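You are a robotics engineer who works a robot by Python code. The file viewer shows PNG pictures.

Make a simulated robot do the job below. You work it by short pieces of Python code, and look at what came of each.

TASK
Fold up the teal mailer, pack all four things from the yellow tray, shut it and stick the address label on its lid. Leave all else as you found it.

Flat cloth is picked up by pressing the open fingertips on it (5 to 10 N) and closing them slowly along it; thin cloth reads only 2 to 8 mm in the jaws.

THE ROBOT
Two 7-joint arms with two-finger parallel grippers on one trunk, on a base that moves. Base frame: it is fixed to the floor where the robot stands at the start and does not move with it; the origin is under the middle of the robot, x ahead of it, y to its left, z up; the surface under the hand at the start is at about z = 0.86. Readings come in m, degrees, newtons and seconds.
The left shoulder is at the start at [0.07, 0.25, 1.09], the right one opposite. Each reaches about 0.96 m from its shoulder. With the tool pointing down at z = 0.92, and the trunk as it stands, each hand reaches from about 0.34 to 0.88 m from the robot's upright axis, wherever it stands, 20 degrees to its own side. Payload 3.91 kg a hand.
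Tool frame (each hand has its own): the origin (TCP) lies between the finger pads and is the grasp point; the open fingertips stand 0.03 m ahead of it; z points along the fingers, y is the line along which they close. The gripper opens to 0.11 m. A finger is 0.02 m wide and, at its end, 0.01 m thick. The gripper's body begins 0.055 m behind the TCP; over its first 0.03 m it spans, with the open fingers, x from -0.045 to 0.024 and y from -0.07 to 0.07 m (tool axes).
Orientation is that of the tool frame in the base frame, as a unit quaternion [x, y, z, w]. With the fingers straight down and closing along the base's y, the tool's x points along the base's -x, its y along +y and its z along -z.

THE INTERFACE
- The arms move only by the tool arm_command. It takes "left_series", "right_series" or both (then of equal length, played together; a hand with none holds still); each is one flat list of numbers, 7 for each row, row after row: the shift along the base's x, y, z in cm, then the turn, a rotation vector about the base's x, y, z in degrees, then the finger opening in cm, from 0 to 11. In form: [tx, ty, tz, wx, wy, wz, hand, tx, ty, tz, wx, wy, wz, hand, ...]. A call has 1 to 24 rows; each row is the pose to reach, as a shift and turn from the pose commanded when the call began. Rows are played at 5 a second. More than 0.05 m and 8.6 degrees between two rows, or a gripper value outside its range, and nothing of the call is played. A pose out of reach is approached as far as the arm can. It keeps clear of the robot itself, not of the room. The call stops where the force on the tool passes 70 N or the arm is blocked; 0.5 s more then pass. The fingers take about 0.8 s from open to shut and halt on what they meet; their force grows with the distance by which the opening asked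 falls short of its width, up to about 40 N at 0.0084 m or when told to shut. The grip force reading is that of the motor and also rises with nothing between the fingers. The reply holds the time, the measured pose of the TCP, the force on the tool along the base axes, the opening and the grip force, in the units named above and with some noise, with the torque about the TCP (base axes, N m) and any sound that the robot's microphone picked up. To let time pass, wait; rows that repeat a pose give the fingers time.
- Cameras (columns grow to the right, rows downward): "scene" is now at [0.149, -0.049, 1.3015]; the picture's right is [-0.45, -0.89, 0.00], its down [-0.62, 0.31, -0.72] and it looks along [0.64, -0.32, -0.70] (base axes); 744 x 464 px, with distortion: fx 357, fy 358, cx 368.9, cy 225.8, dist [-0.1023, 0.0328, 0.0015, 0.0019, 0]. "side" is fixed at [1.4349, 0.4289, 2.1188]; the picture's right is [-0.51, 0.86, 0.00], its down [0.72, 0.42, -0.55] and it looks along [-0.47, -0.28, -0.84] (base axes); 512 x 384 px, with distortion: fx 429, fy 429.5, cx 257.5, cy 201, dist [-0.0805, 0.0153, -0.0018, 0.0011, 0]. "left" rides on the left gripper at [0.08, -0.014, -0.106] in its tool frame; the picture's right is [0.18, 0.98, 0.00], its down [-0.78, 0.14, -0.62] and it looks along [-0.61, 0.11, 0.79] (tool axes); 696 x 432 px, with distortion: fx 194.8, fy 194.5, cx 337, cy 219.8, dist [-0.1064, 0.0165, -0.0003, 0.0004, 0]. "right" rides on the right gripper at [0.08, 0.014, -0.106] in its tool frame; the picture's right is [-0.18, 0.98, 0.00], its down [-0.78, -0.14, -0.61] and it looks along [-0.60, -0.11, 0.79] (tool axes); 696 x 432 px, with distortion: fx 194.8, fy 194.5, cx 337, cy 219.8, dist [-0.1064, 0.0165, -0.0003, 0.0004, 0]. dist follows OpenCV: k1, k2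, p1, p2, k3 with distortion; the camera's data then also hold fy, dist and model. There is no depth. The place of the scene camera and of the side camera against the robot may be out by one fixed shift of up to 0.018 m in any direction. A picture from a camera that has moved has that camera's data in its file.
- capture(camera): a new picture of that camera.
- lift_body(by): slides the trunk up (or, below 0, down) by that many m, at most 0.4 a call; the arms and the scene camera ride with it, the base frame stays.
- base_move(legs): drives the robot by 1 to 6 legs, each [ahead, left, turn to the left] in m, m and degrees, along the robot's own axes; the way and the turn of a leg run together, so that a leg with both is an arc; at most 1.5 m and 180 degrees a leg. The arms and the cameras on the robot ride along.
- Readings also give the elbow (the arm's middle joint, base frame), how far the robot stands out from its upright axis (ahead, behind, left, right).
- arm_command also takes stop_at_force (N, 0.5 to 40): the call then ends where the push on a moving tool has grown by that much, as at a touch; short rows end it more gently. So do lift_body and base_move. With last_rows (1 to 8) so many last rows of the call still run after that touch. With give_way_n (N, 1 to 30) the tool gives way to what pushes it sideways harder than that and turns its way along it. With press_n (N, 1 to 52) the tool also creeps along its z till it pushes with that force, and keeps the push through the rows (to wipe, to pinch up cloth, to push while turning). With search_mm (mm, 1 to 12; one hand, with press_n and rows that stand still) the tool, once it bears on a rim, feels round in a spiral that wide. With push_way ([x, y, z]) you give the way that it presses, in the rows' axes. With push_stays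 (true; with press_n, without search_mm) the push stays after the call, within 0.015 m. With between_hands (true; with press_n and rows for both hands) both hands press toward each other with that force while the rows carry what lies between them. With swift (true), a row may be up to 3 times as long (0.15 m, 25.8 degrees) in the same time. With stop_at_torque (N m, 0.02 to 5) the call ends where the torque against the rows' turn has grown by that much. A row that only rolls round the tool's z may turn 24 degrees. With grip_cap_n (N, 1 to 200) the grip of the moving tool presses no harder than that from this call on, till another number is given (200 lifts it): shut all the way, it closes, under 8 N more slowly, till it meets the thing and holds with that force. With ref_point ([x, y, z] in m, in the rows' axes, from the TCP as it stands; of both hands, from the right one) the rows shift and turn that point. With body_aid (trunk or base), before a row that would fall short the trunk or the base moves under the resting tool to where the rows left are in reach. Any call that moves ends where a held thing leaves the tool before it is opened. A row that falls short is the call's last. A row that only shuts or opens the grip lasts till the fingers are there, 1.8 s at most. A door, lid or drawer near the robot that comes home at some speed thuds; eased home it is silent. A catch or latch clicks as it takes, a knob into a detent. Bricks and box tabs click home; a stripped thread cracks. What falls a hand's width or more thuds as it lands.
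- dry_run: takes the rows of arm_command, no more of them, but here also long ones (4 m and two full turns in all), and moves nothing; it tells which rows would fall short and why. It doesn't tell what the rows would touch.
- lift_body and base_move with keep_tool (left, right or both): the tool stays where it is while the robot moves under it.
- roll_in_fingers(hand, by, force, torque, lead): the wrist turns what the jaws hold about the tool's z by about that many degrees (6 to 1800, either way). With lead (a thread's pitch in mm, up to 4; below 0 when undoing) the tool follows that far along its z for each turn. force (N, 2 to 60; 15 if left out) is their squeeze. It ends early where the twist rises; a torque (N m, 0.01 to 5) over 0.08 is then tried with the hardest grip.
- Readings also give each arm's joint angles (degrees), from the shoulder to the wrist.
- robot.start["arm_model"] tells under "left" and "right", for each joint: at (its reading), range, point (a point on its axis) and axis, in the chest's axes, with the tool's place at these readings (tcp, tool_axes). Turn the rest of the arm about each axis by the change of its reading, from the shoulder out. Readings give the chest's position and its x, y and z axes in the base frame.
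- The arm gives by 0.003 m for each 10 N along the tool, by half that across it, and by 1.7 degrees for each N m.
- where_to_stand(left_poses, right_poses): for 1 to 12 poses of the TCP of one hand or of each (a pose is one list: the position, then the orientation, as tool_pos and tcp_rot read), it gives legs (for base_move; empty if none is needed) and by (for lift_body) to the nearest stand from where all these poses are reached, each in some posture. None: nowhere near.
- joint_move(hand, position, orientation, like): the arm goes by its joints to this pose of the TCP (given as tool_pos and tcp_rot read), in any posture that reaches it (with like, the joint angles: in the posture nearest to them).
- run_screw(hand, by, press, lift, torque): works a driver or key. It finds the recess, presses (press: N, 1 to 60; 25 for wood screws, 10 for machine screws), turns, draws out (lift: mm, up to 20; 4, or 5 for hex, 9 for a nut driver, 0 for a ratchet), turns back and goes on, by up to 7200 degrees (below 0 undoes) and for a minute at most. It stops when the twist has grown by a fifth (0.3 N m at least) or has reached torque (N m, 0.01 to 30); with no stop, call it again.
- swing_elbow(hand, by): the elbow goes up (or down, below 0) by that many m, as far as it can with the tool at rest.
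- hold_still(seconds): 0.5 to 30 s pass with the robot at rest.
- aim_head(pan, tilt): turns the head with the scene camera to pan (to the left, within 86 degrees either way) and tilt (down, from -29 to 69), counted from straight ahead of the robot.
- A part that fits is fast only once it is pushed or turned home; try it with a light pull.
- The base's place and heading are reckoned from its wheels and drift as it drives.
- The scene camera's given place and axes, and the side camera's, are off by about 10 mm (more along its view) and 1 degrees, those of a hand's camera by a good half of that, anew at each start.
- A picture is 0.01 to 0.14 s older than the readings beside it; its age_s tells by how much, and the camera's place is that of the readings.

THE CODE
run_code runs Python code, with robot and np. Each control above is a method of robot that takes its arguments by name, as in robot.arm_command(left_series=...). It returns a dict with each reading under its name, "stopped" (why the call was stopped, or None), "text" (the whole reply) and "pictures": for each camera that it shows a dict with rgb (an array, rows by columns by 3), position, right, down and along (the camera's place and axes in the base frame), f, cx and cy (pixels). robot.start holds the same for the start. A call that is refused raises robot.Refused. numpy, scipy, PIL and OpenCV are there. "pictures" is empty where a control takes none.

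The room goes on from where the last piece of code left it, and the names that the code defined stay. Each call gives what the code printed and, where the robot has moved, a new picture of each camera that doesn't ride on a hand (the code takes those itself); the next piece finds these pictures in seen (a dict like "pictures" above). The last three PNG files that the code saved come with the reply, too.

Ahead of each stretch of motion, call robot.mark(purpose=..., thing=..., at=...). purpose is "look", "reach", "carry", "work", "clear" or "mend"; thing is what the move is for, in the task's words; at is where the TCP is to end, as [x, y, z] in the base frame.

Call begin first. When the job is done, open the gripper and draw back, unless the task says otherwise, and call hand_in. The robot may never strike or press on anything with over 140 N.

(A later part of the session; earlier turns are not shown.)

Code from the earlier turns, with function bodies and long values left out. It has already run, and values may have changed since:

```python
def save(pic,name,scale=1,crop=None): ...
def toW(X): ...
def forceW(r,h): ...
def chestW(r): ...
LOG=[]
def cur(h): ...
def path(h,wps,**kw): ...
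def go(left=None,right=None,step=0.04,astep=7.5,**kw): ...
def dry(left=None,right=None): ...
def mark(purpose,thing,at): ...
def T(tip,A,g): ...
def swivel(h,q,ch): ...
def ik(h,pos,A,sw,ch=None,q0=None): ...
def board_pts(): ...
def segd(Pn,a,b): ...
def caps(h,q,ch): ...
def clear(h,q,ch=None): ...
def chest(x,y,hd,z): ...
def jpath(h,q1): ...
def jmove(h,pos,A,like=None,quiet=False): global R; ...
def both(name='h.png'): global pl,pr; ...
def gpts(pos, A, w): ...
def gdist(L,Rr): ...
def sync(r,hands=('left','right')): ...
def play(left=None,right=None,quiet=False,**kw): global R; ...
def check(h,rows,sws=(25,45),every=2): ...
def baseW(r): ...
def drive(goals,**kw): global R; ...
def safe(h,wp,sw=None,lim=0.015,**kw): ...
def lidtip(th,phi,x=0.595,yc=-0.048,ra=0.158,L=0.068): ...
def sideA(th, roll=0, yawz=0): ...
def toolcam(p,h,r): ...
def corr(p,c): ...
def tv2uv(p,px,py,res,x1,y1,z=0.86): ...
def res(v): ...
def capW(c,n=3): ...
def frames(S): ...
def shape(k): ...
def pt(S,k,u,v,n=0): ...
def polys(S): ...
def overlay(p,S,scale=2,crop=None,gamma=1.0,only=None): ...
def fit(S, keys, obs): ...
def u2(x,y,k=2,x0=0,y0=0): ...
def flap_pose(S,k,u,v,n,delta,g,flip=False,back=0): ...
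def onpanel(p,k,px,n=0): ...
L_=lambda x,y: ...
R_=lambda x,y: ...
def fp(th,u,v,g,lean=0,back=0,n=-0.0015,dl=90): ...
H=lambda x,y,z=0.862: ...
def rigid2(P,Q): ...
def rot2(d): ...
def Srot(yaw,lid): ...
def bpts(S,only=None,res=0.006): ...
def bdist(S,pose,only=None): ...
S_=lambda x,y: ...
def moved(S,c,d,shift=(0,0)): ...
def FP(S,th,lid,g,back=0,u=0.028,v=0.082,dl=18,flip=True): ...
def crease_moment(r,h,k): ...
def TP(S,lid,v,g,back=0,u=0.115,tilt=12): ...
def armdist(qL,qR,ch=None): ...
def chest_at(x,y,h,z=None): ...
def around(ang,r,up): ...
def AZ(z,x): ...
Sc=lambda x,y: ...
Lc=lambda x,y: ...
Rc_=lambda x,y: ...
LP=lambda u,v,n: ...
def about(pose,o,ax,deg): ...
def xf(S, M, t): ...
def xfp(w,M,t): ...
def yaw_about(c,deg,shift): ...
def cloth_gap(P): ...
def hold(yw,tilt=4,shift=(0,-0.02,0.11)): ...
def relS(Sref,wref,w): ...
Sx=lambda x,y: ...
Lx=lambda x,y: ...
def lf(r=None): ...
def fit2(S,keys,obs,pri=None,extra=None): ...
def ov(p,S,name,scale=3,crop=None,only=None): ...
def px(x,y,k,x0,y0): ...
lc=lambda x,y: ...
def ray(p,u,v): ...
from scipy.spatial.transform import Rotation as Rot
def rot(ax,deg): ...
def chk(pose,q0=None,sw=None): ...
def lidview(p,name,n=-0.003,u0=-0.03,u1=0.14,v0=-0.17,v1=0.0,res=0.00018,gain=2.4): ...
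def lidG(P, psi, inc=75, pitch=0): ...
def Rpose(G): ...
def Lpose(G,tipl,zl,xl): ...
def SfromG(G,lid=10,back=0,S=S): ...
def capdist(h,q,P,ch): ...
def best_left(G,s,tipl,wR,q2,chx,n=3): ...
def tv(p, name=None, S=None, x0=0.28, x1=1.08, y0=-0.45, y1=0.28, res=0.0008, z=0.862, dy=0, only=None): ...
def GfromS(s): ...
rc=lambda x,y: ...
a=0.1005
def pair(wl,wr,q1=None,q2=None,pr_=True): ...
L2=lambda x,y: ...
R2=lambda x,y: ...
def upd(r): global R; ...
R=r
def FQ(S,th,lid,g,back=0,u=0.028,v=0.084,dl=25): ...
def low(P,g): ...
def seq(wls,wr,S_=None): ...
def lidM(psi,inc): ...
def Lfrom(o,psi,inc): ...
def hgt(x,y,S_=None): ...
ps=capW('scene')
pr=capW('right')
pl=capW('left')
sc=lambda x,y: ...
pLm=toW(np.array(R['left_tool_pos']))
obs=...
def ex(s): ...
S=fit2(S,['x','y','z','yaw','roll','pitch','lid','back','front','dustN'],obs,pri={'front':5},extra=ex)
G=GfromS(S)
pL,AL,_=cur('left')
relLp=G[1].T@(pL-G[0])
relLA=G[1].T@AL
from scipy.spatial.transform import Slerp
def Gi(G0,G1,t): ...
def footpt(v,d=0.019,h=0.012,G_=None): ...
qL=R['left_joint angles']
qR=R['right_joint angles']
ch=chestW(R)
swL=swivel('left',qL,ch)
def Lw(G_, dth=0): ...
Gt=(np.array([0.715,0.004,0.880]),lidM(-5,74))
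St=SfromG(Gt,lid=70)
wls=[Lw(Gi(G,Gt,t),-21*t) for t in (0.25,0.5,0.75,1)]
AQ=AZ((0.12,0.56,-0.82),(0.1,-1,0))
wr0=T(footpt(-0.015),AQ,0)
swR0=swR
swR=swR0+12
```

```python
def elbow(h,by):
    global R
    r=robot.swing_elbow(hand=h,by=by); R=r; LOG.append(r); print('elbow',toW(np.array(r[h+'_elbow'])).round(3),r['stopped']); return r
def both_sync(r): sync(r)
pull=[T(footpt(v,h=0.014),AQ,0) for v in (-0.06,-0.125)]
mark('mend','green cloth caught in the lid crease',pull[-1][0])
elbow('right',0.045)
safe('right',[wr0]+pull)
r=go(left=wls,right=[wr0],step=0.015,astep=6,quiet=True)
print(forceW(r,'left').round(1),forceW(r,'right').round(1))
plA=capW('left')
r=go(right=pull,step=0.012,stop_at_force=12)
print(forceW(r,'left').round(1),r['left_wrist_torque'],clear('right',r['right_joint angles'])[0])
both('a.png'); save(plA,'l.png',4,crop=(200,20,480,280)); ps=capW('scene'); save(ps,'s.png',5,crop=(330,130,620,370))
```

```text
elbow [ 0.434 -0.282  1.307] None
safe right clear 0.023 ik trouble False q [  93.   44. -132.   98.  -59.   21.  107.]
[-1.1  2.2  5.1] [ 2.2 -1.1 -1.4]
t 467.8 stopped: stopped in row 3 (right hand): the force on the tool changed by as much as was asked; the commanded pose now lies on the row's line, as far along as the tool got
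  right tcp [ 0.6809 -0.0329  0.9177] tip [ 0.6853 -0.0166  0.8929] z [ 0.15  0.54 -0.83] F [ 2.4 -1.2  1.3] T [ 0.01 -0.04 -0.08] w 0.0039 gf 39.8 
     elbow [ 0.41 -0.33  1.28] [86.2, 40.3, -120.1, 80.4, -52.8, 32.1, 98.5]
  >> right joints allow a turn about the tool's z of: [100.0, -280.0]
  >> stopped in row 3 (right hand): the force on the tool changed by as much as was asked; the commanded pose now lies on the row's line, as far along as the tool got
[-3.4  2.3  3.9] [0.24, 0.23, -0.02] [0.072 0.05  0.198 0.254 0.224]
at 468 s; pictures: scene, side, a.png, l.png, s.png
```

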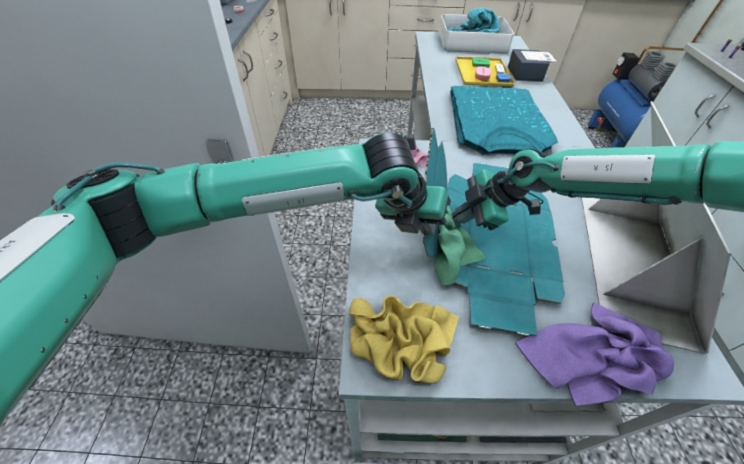

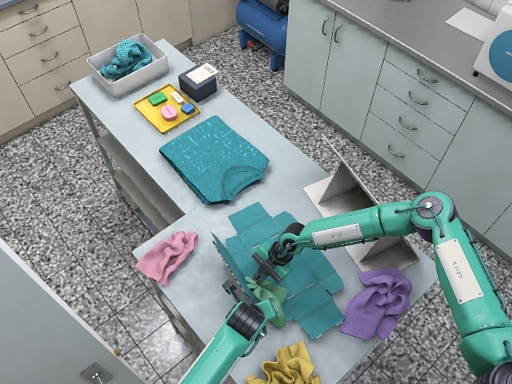

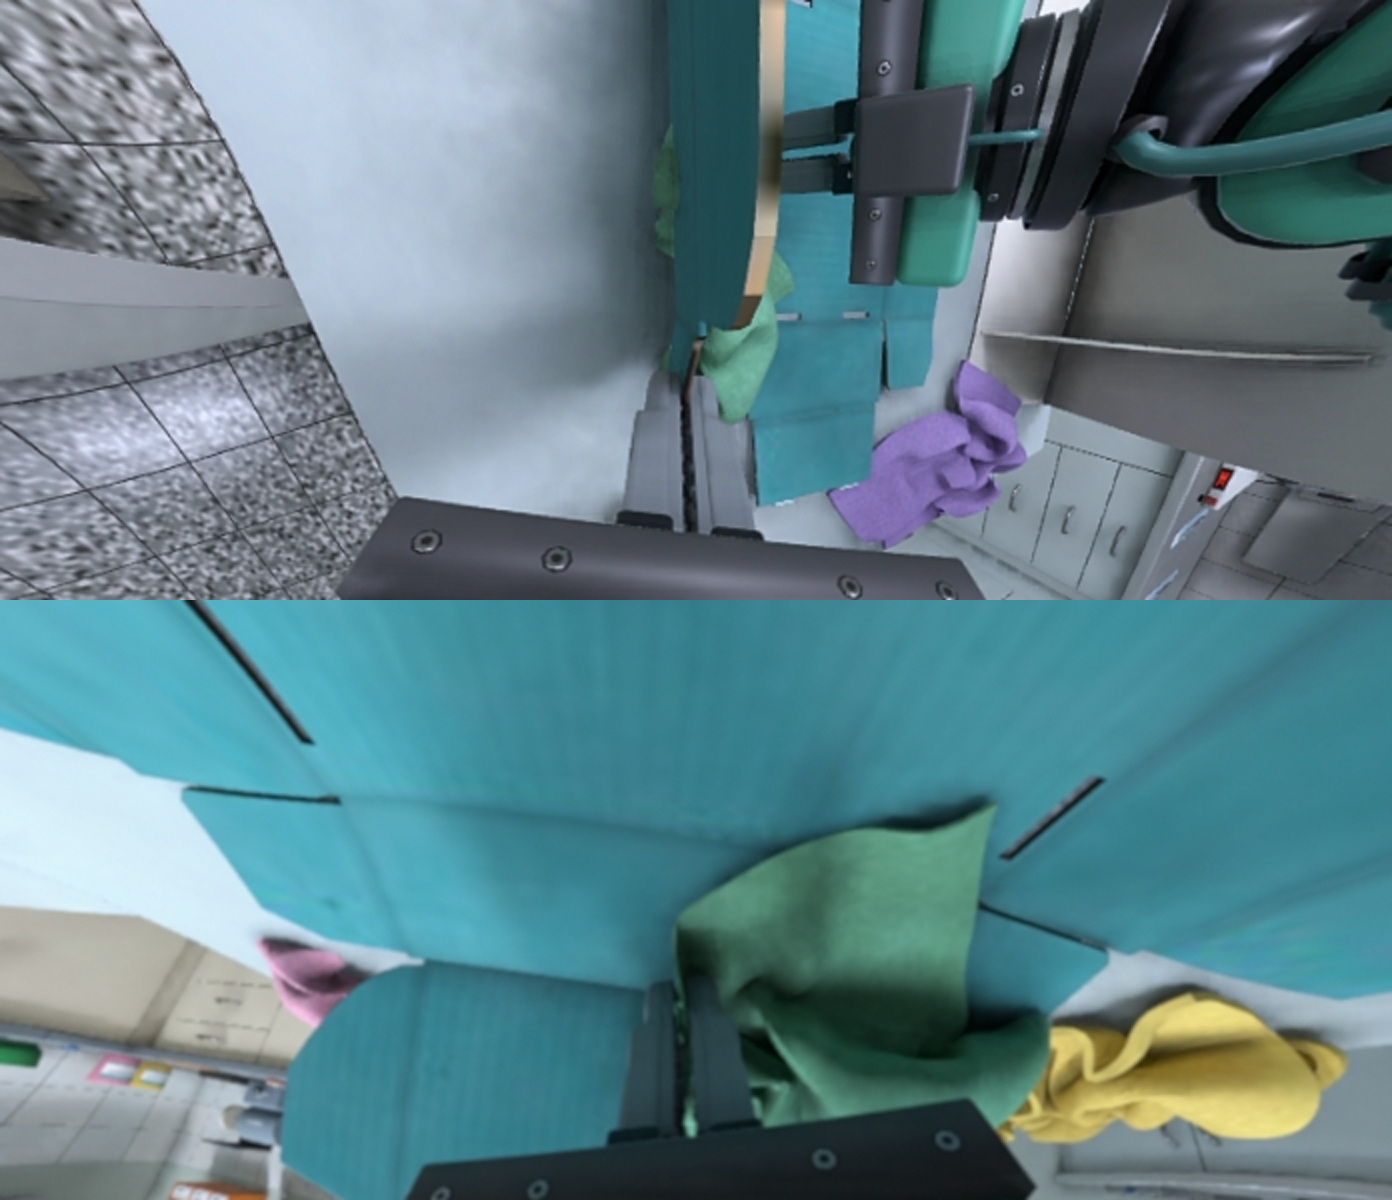

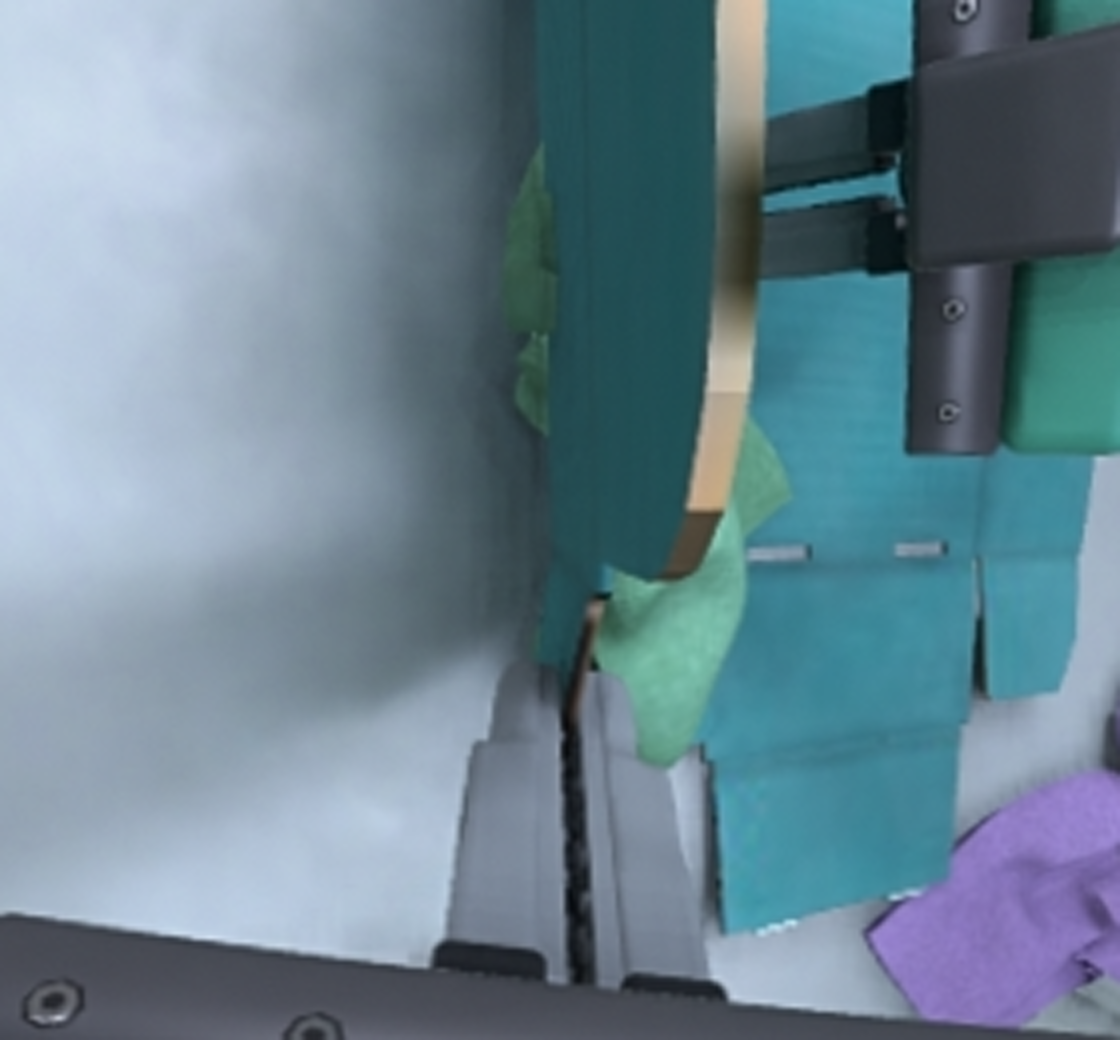

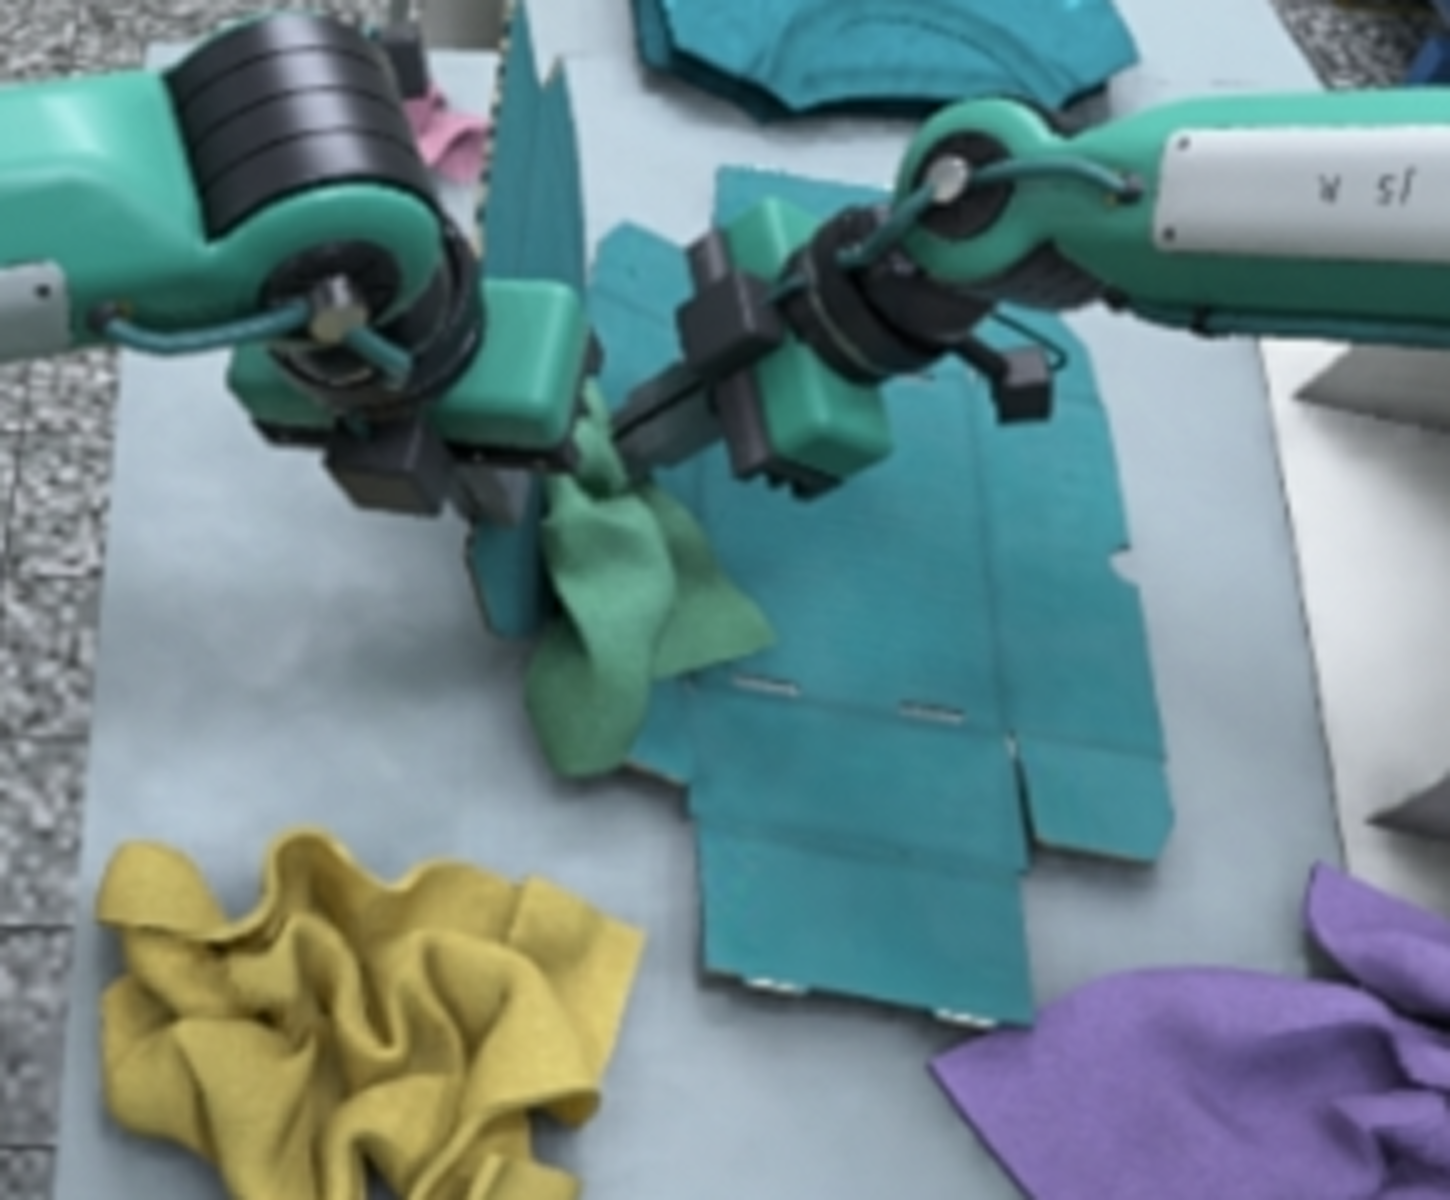

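```python
sync(R)
sc=lambda x,y:px(x,y,5,330,130)
pL,AL,_=cur('left'); pLm=toW(np.array(R['left_tool_pos']))
obs=[(ps,'base',(-a,0.035,0),sc(766,686),1),(ps,'base',(-a,-0.035,0),sc(931,712),1),(ps,'front',(0.067,-0.1045,0),sc(1165,760),1),(ps,'front',(0.067,0.1045,0),sc(1105,380),0.5),
(pl,'lid',(0.128,-0.1,-0.0015),L2(702,336),1),(pl,'base',(-a,-0.035,0),L2(856,315),1),(pl,'base',(-a,0.035,0),L2(787,317),0.5),(ps,'lid',(0.128,0.1,0),sc(543,92),0.7),
(pr,'base',(0.1065,0.0675,0),R2(339,801),0.5),(pr,'base',(-0.1065,0.0675,0),R2(982,906),0.5),(pr,'back',(0.067,0.1045,0),R2(425,961),0.5),(pr,'base',(-a,0.035,0),R2(1052,818),0.3)]
S=dict(St); S=fit2(S,['x','y','z','yaw','roll','pitch','lid','back','dustN'],obs,extra=ex)
G=GfromS(S); relLp=G[1].T@(pL-G[0]); relLA=G[1].T@AL; print(G[0].round(4),G[1].round(2),relLp.round(4))
ov(pl,S,'o.png',3,(200,0,520,280))
Gh=(np.array([0.712,0.004,0.884]),lidM(-5,84))
def Rp(G_,g,back=0,v=0.055,u=0.113,tilt=2):
    z=-G_[1][:,0]*np.cos(np.radians(tilt))+G_[1][:,1]*np.sin(np.radians(tilt))
    return T(G_[0]+G_[1]@np.array([u,v,-0.0015])-back*z,AZ(z,G_[1][:,1]),g)
qL=R['left_joint angles']; qR=R['right_joint angles']; ch=chestW(R); swL=swivel('left',qL,ch); swR=swivel('right',qR,ch); print(swL,swR)
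wlh=Lw(Gh,0)
pair(wlh,Rp(Gh,0.03,0.1)); pair(wlh,Rp(Gh,0.03,0.0))
for inc in (100,115,130):
    G_=(Gh[0],lidM(-5,inc)); w=Rp(G_,0); q,e=ik('right',w[0],w[1],swR,ch,qR); print(inc,w[0].round(3),np.round(q),round(e,3),clear('right',q)[0])
```

```text
{'x': 0.681, 'y': -0.132, 'z': 0.8635, 'yaw': -9.4678, 'roll': -0.0251, 'pitch': 0.9669, 'lid': 54.8653, 'back': 18.7775, 'dustN': -12.6902}
res [-0.9 -0.8 -0.9 -0.6 -0.4 -0.8 -0.5  2.3 -0.6  1.2  0.4 -1.8 -0.5 -0.8
 -0.6 -1.4  0.4 -1.2  0.4  0.4 -2.  -2.   0.9  1.6 -1.  -0.9  0.7]
[ 0.7029 -0.0029  0.885 ] [[ 0.06  0.99 -0.15]
 [ 0.28 -0.16 -0.95]
 [ 0.96 -0.02  0.28]] [ 0.1192 -0.1293 -0.0093]
-14.472162460839492 24.874699949873744
[  71.    6.  -86.   88. -124.   76.   65.] 0.0 [ 102.   15. -115.   58.  -74.   81.   46.] 0.0 arm 0.077 g 0.078 door 0.224 board 0.223
[  71.    6.  -86.   88. -124.   76.   65.] 0.0 [  94.   15. -117.   56.  -77.   74.   45.] 0.0 arm 0.051 g 0.052 door 0.224 board 0.186
100 [ 0.764 -0.024  1.025] [  95.   25. -118.   62.  -66.   62.   37.] 0.0 [0.152 0.162 0.297 0.268 0.335]
115 [ 0.761 -0.06   1.014] [  94.   33. -119.   63.  -50.   54.   22.] 0.0 [0.121 0.122 0.211 0.219 0.273]
130 [ 0.758 -0.091  0.994] [  89.   38. -117.   59.  -31.   53.    2.] 0.0 [0.086 0.067 0.133 0.19  0.222]
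at 468 s; pictures: o.png
```

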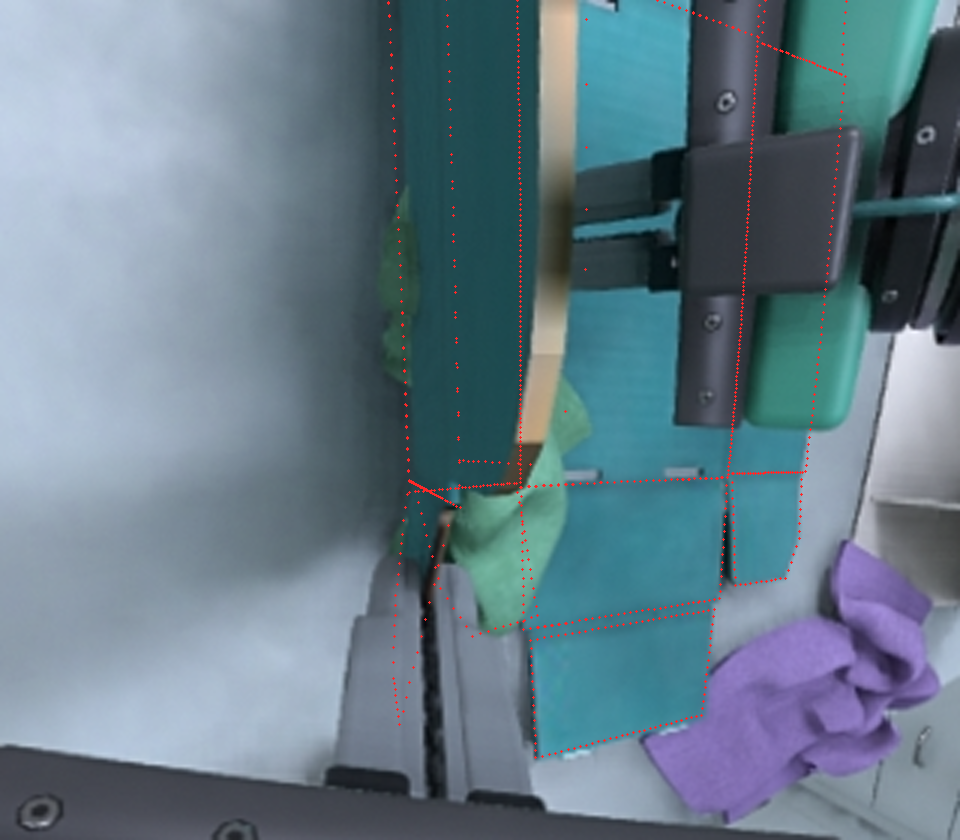

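```python
Gh=(np.array([0.712,0.004,0.882]),lidM(-8,84)); wlh=Lw(Gh,0)
pR,AR,_=cur('right')
r1=(pR-0.004*AR[:,2],AR,0.022); r2=(pR-0.06*AR[:,2]+np.array([0.005,0,0.01]),AR,0.035)
r3=T((0.75,-0.075,1.05),AZ((0.06,0.2,-1),(0.8,-0.6,0)),0.04); r4=T((0.765,-0.035,1.10),AZ((0.03,0.0,-1),(1,-0.2,0)),0.045); r5=Rp(Gh,0.045,0.10)
Sh=SfromG(Gh,lid=68,back=16)
for w in (r2,r3,r4,r5): print(bdist(Sh,w,only=['lid','tuck','dustF'])[0],end=' '); assert pair(wlh,w)[0]>0.03
safe('right',[r1,r2,r3,r4,r5])
mark('reach','lid of the teal mailer',r5[0])
r=go(right=[r1,r2],step=0.025,quiet=True)
r=go(right=[r3,r4,r5],left=[wlh],step=0.03)
both('a.png'); ps=capW('scene'); save(ps,'s.png',4,crop=(330,60,620,370))
```

```text
0.049 [  71.    7.  -86.   88. -123.   75.   61.] 0.0 [  93.   45. -122.   85.  -51.   36.   98.] 0.0 arm 0.071 g 0.063 door 0.222 board 0.064
0.055 [  71.    7.  -86.   88. -123.   75.   61.] 0.0 [ 102.   34. -120.   69.  -63.   64.   65.] 0.0 arm 0.101 g 0.1 door 0.222 board 0.168
0.03 [  71.    7.  -86.   88. -123.   75.   61.] 0.0 [ 104.   24. -117.   62.  -69.   76.   47.] 0.0 arm 0.09 g 0.094 door 0.222 board 0.204
0.03 [  71.    7.  -86.   88. -123.   75.   61.] 0.0 [ 102.   15. -115.   57.  -74.   81.   48.] 0.0 arm 0.077 g 0.078 door 0.222 board 0.222
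safe right clear 0.025 ik trouble False q [ 102.   15. -115.   57.  -74.   81.   48.]
t 472.7 stopped: None
  left tcp [0.5857 0.0462 1.0001] tip [0.5943 0.0393 0.9722] z [ 0.29 -0.23 -0.93] F [-0.5 -0.6  2.3] T [-0.29  0.17 -0.06] w 0.0016 gf 40.0 
     elbow [0.44 0.45 1.19] [72.8, 7.5, -88.2, 89.5, -121.8, 73.2, 62.8]
  right tcp [0.7656 0.0238 1.1232] tip [0.7664 0.0206 1.0934] z [ 0.03 -0.1  -0.99] F [-0.2  0.4 -1.1] T [0.01 0.   0.03] w 0.0444 gf 0.1 
     elbow [ 0.46 -0.17  1.4 ] [104.9, 15.1, -120.6, 59.3, -69.1, 78.2, 48.1]
  >> left joints allow a turn about the tool's z of: [240.0, -140.0]
  >> right joints allow a turn about the tool's z of: [130.0, -220.0]
at 473 s; pictures: scene, side, a.png, s.png
```

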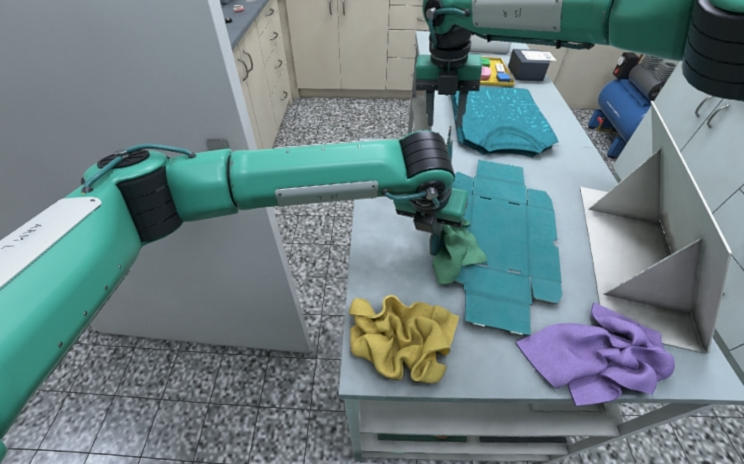

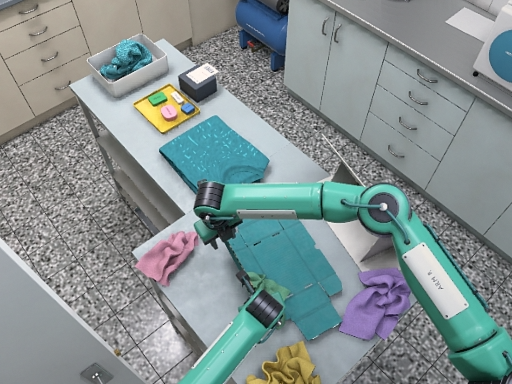

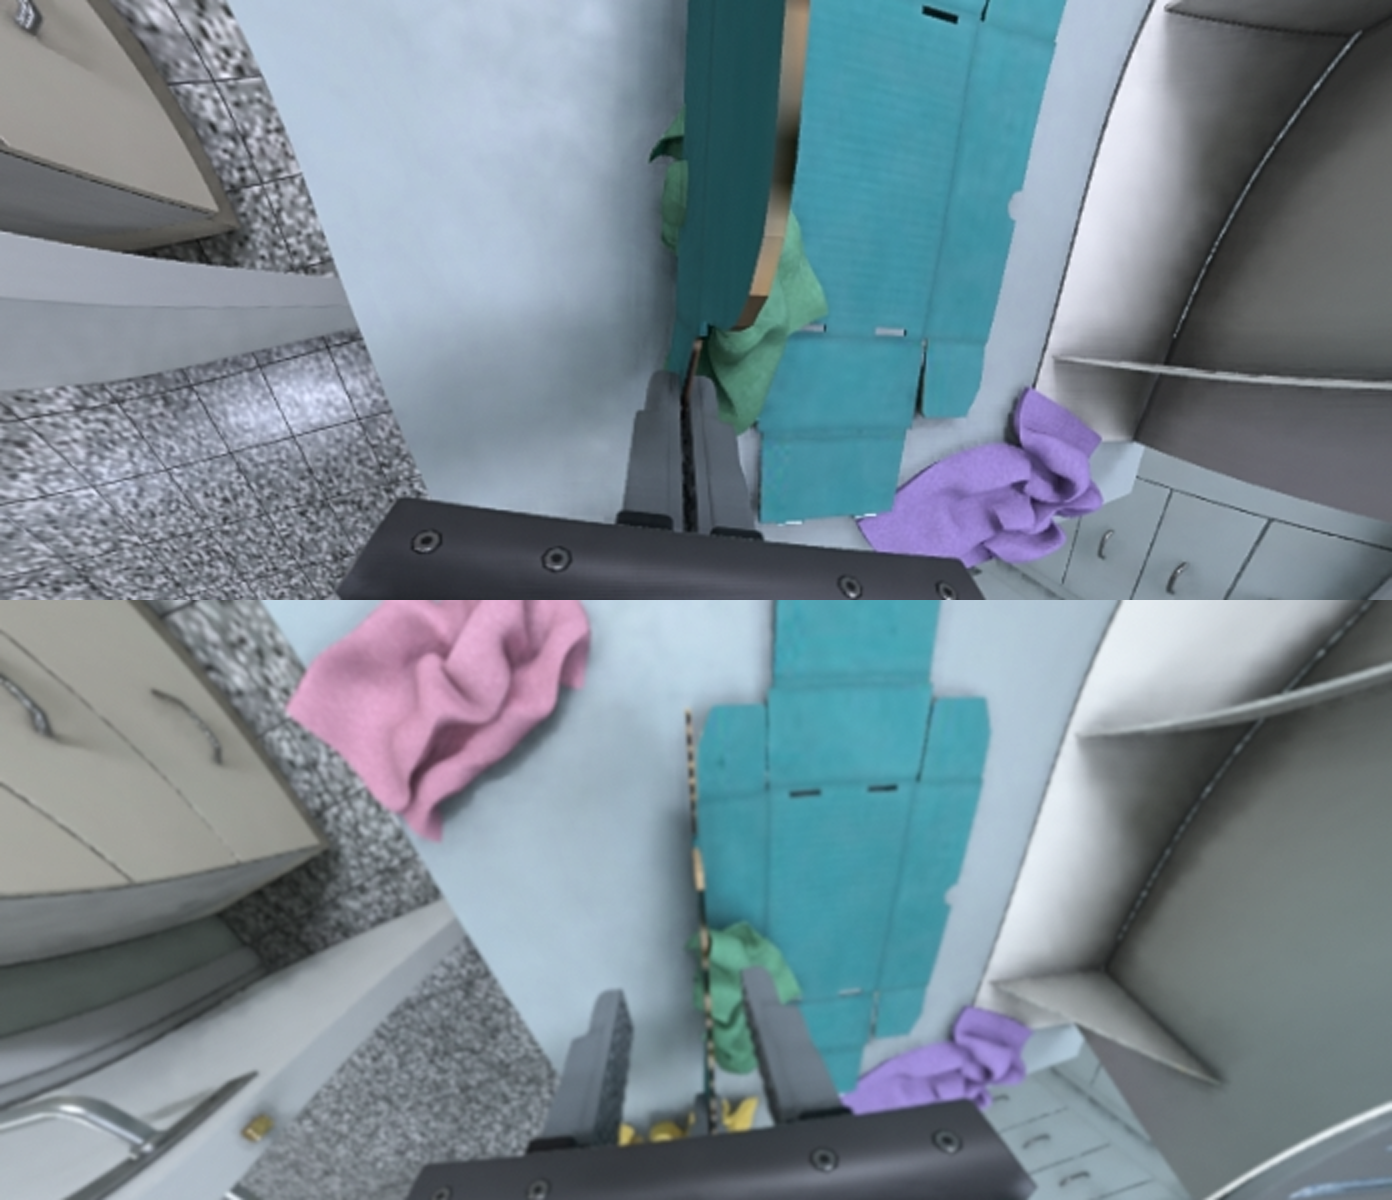

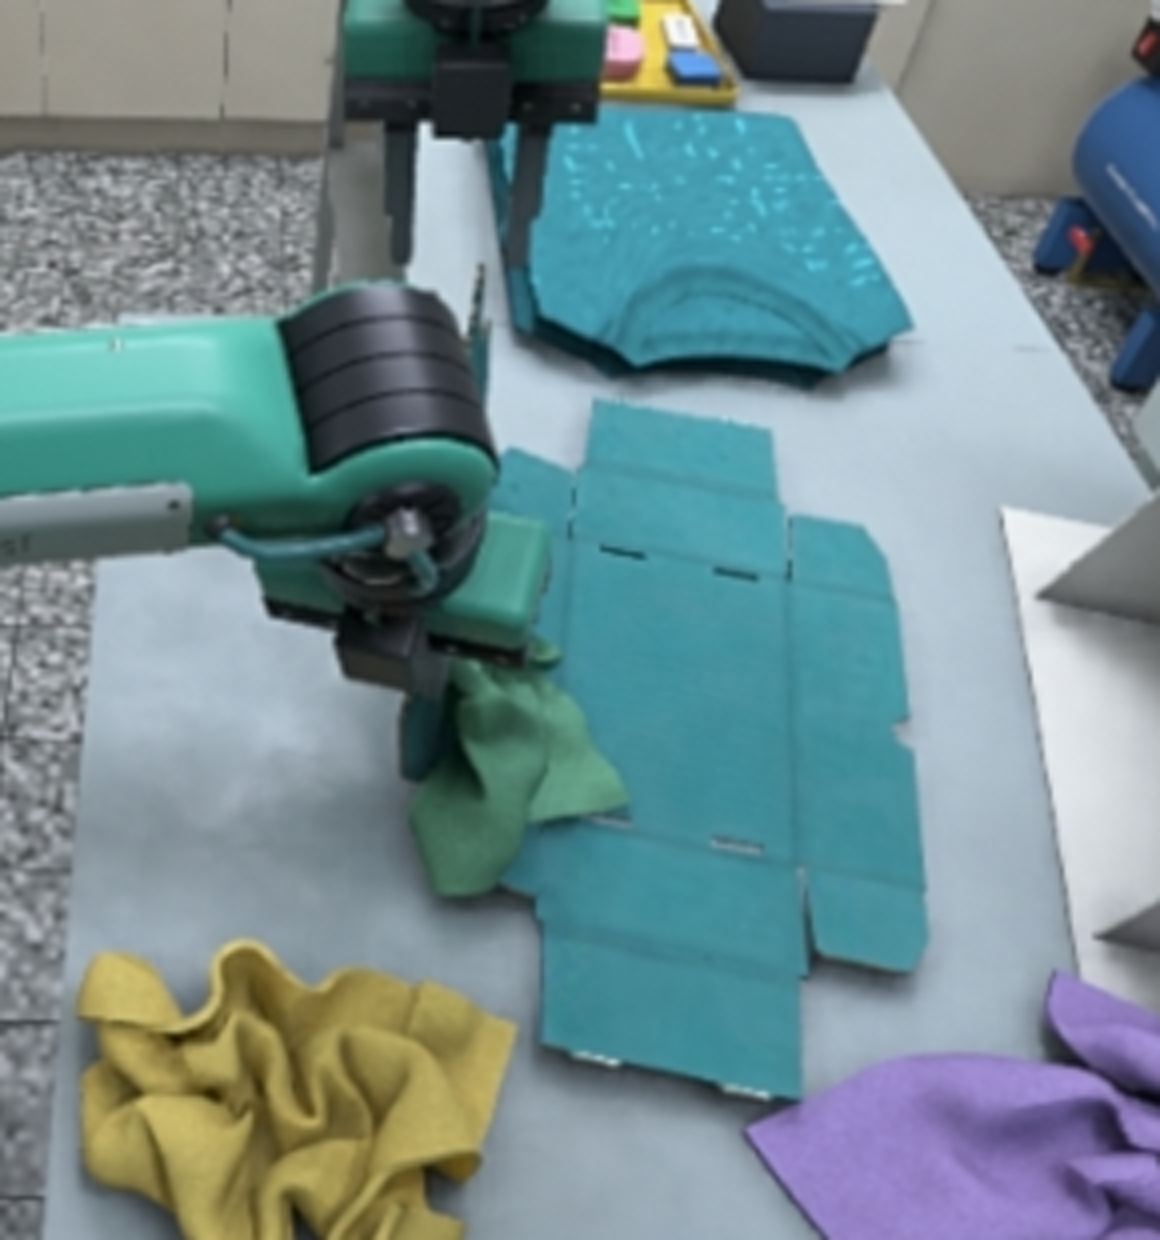

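```python
pL,AL,_=cur('left'); pLm=toW(np.array(R['left_tool_pos'])); sc=lambda x,y:px(x,y,4,330,60)
obs=[(ps,'base',(-a,-0.035,0),sc(737,846),1),(ps,'base',(a,0.035,0),sc(622,553),1),(ps,'base',(a,-0.035,0),sc(736,574),1),(ps,'front',(0.067,-0.1045,0),sc(924,888),1),(ps,'front',(0.067,0.1045,0),sc(894,601),1),
(pl,'lid',(0.128,-0.1,-0.0015),L2(702,336),1),(pl,'base',(-a,-0.035,0),L2(891,331),1),(pl,'base',(a,-0.035,0),L2(940,15),1),
(pr,'base',(a,0.035,0),R2(805,793),1),(pr,'base',(a,-0.035,0),R2(882,788),1),(pr,'tuck',(0.063,0.07,-0.0015),R2(702,890),0.3),(pr,'tuck',(0.063,-0.07,-0.0015),R2(714,1125),0.0),(pr,'dustF',(0.057,0.103,-0.0015),R2(689,713),1),(pr,'lid',(0.128,0.1,-0.0015),R2(697,843),1)]
S=dict(Sh); S['dustN']=-13; S['dustF']=0
S=fit2(S,['x','y','z','yaw','roll','pitch','lid','back','dustN','dustF'],obs,extra=ex,pri={'dustF':5})
G=GfromS(S); print(G[0].round(4),G[1].round(3))
w1=Rp(G,0.04,0.075); w2=Rp(G,0.025,0.02); w3=Rp(G,0.012,0); print(w3[0],cur('right')[0]); assert pair(cur('left'),w3)[0]>0.03
ov(pr,S,'o.png',3,(200,0,520,280))
```

```text
{'x': 0.6842, 'y': -0.1358, 'z': 0.8625, 'yaw': -12.0282, 'roll': -0.4213, 'pitch': -1.0813, 'lid': 76.7128, 'back': 7.854, 'dustN': -9.9757, 'dustF': 1.9799}
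res [ 0.   0.3 -0.2  1.  -0.4  0.8  0.6  0.7  0.6  0.3 -2.1  3.2  1.  -1.3
 -0.9 -1.   0.3  1.3  0.4  1.2  0.7  5.3  0.   0.  -0.3 -2.  -0.8 -6.3
  0.4 -2.8 -2.1  0.5]
[ 0.712  -0.0048  0.8707] [[ 0.003  0.978 -0.209]
 [ 0.104 -0.208 -0.973]
 [ 0.995  0.019  0.102]]
[0.7655 0.0002 1.0138] [0.7657 0.0236 1.1234]
[  71.    7.  -86.   88. -123.   75.   61.] 0.0 [  93.   17. -117.   57.  -79.   73.   52.] 0.0 arm 0.049 g 0.049 door 0.221 board 0.175
at 473 s; pictures: o.png
```

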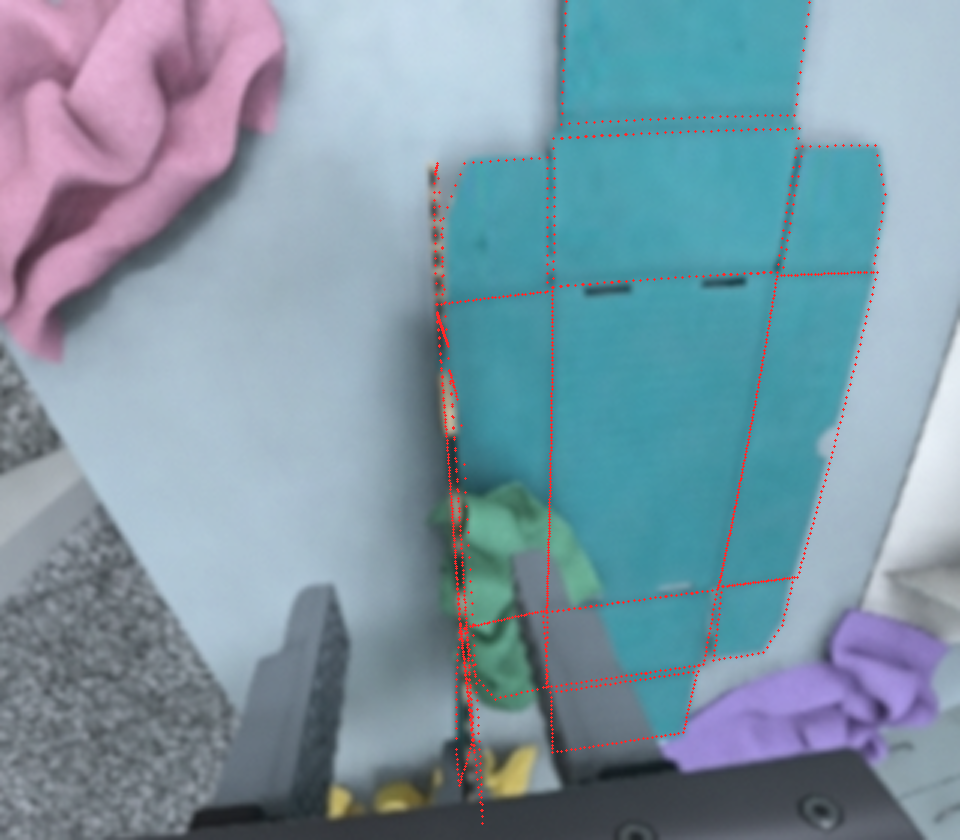

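```python
mark('reach','lid of the teal mailer',w3[0])
r=go(right=[w1,w2,w3],step=0.025,quiet=True)
r=play(right=[(w3[0],w3[1],0.0)])
relRp=G[1].T@(w3[0]-G[0]); relRA=G[1].T@w3[1]
Go=(np.array([0.718,0.012,0.874]),lidM(-5,115)); So=SfromG(Go,lid=104,back=11); So['dustN']=-10
wrs=[Rpose(Gi(G,Go,t)) for t in (0.33,0.66,1)]
def Op(G_,v,g,back=0,inc=42,d=0.004,h=0.004,lean=0):
    e=G_[1][:,1]; e=np.array([e[0],e[1],0]); e/=np.linalg.norm(e); f=np.array([e[1],-e[0],0])
    z=f*np.cos(np.radians(inc))-np.array([0,0,1])*np.sin(np.radians(inc)); z=z*np.cos(np.radians(lean))+e*np.sin(np.radians(lean))
    x=f*np.sin(np.radians(inc))+np.array([0,0,1])*np.cos(np.radians(inc))
    return T(G_[0]+G_[1][:,1]*v-f*d+np.array([0,0,h])-back*z,AZ(z,x),g)
pL,AL,_=cur('left')
l1=(pL-0.003*AL[:,2],AL,0.02); l2=(pL-0.05*AL[:,2],AL,0.03)
l3=T((0.61,0.10,1.0),AZ((0.2,-0.45,-0.87),(0.75,-0.6,0.3)),0.06); l4=Op(Go,-0.015,0.10,0.05)
qL=R['left_joint angles']; qR=R['right_joint angles']; ch=chestW(R); swL=swivel('left',qL,ch); swR=swivel('right',qR,ch)
assert pair(l2,w3)[0]>0.03 and pair(l3,wrs[1])[0]>0.03 and pair(l4,wrs[2])[0]>0.03 and pair(Op(Go,-0.015,0.1),wrs[2])[0]>0.03
print(bdist(So,l4)[0],bdist(SfromG(Gi(G,Go,0.4),lid=90),l3)[0]); safe('right',wrs)
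mark('reach','green cloth behind the lid',l4[0])
r=go(left=[l1,l2],step=0.025,quiet=True)
r=go(left=[l3,l4],right=wrs,step=0.025,astep=7)
S=dict(So)
pl=capW('left',5); save(pl,'l.png',4,crop=(160,40,520,290)); ps=capW('scene'); save(ps,'s.png',5,crop=(330,130,620,370)); pr=capW('right'); save(pr,'r.png',2)
```

```text
t 474.9 stopped: None
  right tcp [0.7646 0.0014 1.0147] tip [ 0.7655 -0.0019  0.9849] z [ 0.03 -0.11 -0.99] F [2.4 1.1 4.3] T [-0.2   0.29 -0.14] w 0.0025 gf 40.3 
     elbow [ 0.47 -0.17  1.35] [97.3, 15.5, -124.7, 58.5, -72.0, 69.5, 52.4]
  >> right joints allow a turn about the tool's z of: [120.0, -220.0]
[  76.    9.  -86.   94. -119.   78.   65.] 0.0 [  97.   15. -125.   57.  -72.   69.   52.] 0.0 arm 0.038 g 0.059 door 0.215 board 0.195
[  72.   21.  -84.   94. -109.   61.   31.] 0.0 [  98.   26. -126.   62.  -54.   55.   33.] 0.0 arm 0.108 g 0.111 door 0.183 board 0.161
[ 67.   5. -85.  45. -60.  55. -77.] 0.0 [  96.   29. -127.   61.  -41.   51.   18.] 0.0 arm 0.089 g 0.083 door 0.116 board 0.139
[ 65.  -3. -87.  35. -57.  54. -82.] 0.0 [  96.   29. -127.   61.  -41.   51.   18.] 0.0 arm 0.07 g 0.067 door 0.152 board 0.139
0.05 0.048
safe right clear 0.11 ik trouble False q [  96.   29. -127.   61.  -41.   51.   18.]
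t 479.7 stopped: None
  left tcp [0.7089 0.0764 0.9319] tip [0.7069 0.054  0.912 ] z [-0.07 -0.75 -0.66] F [-0.9  0.9  0.2] T [0.   0.05 0.02] w 0.0998 gf 0.1 
     elbow [0.42 0.42 1.12] [61.5, 4.1, -70.3, 46.2, -75.7, 60.8, -74.0]
  right tcp [ 0.765  -0.052   1.0048] tip [ 0.7674 -0.0396  0.9776] z [ 0.08  0.41 -0.91] F [-0.1 -1.6  1.6] T [-0.18 -0.18 -0.04] w 0.0023 gf 40.3 
     elbow [ 0.43 -0.29  1.29] [88.5, 33.9, -108.8, 63.2, -59.9, 56.7, 25.8]
  >> left joints allow a turn about the tool's z of: [90.0, -250.0]
  >> right joints allow a turn about the tool's z of: [160.0, -200.0]
at 480 s; pictures: scene, side, l.png, s.png, r.png
```

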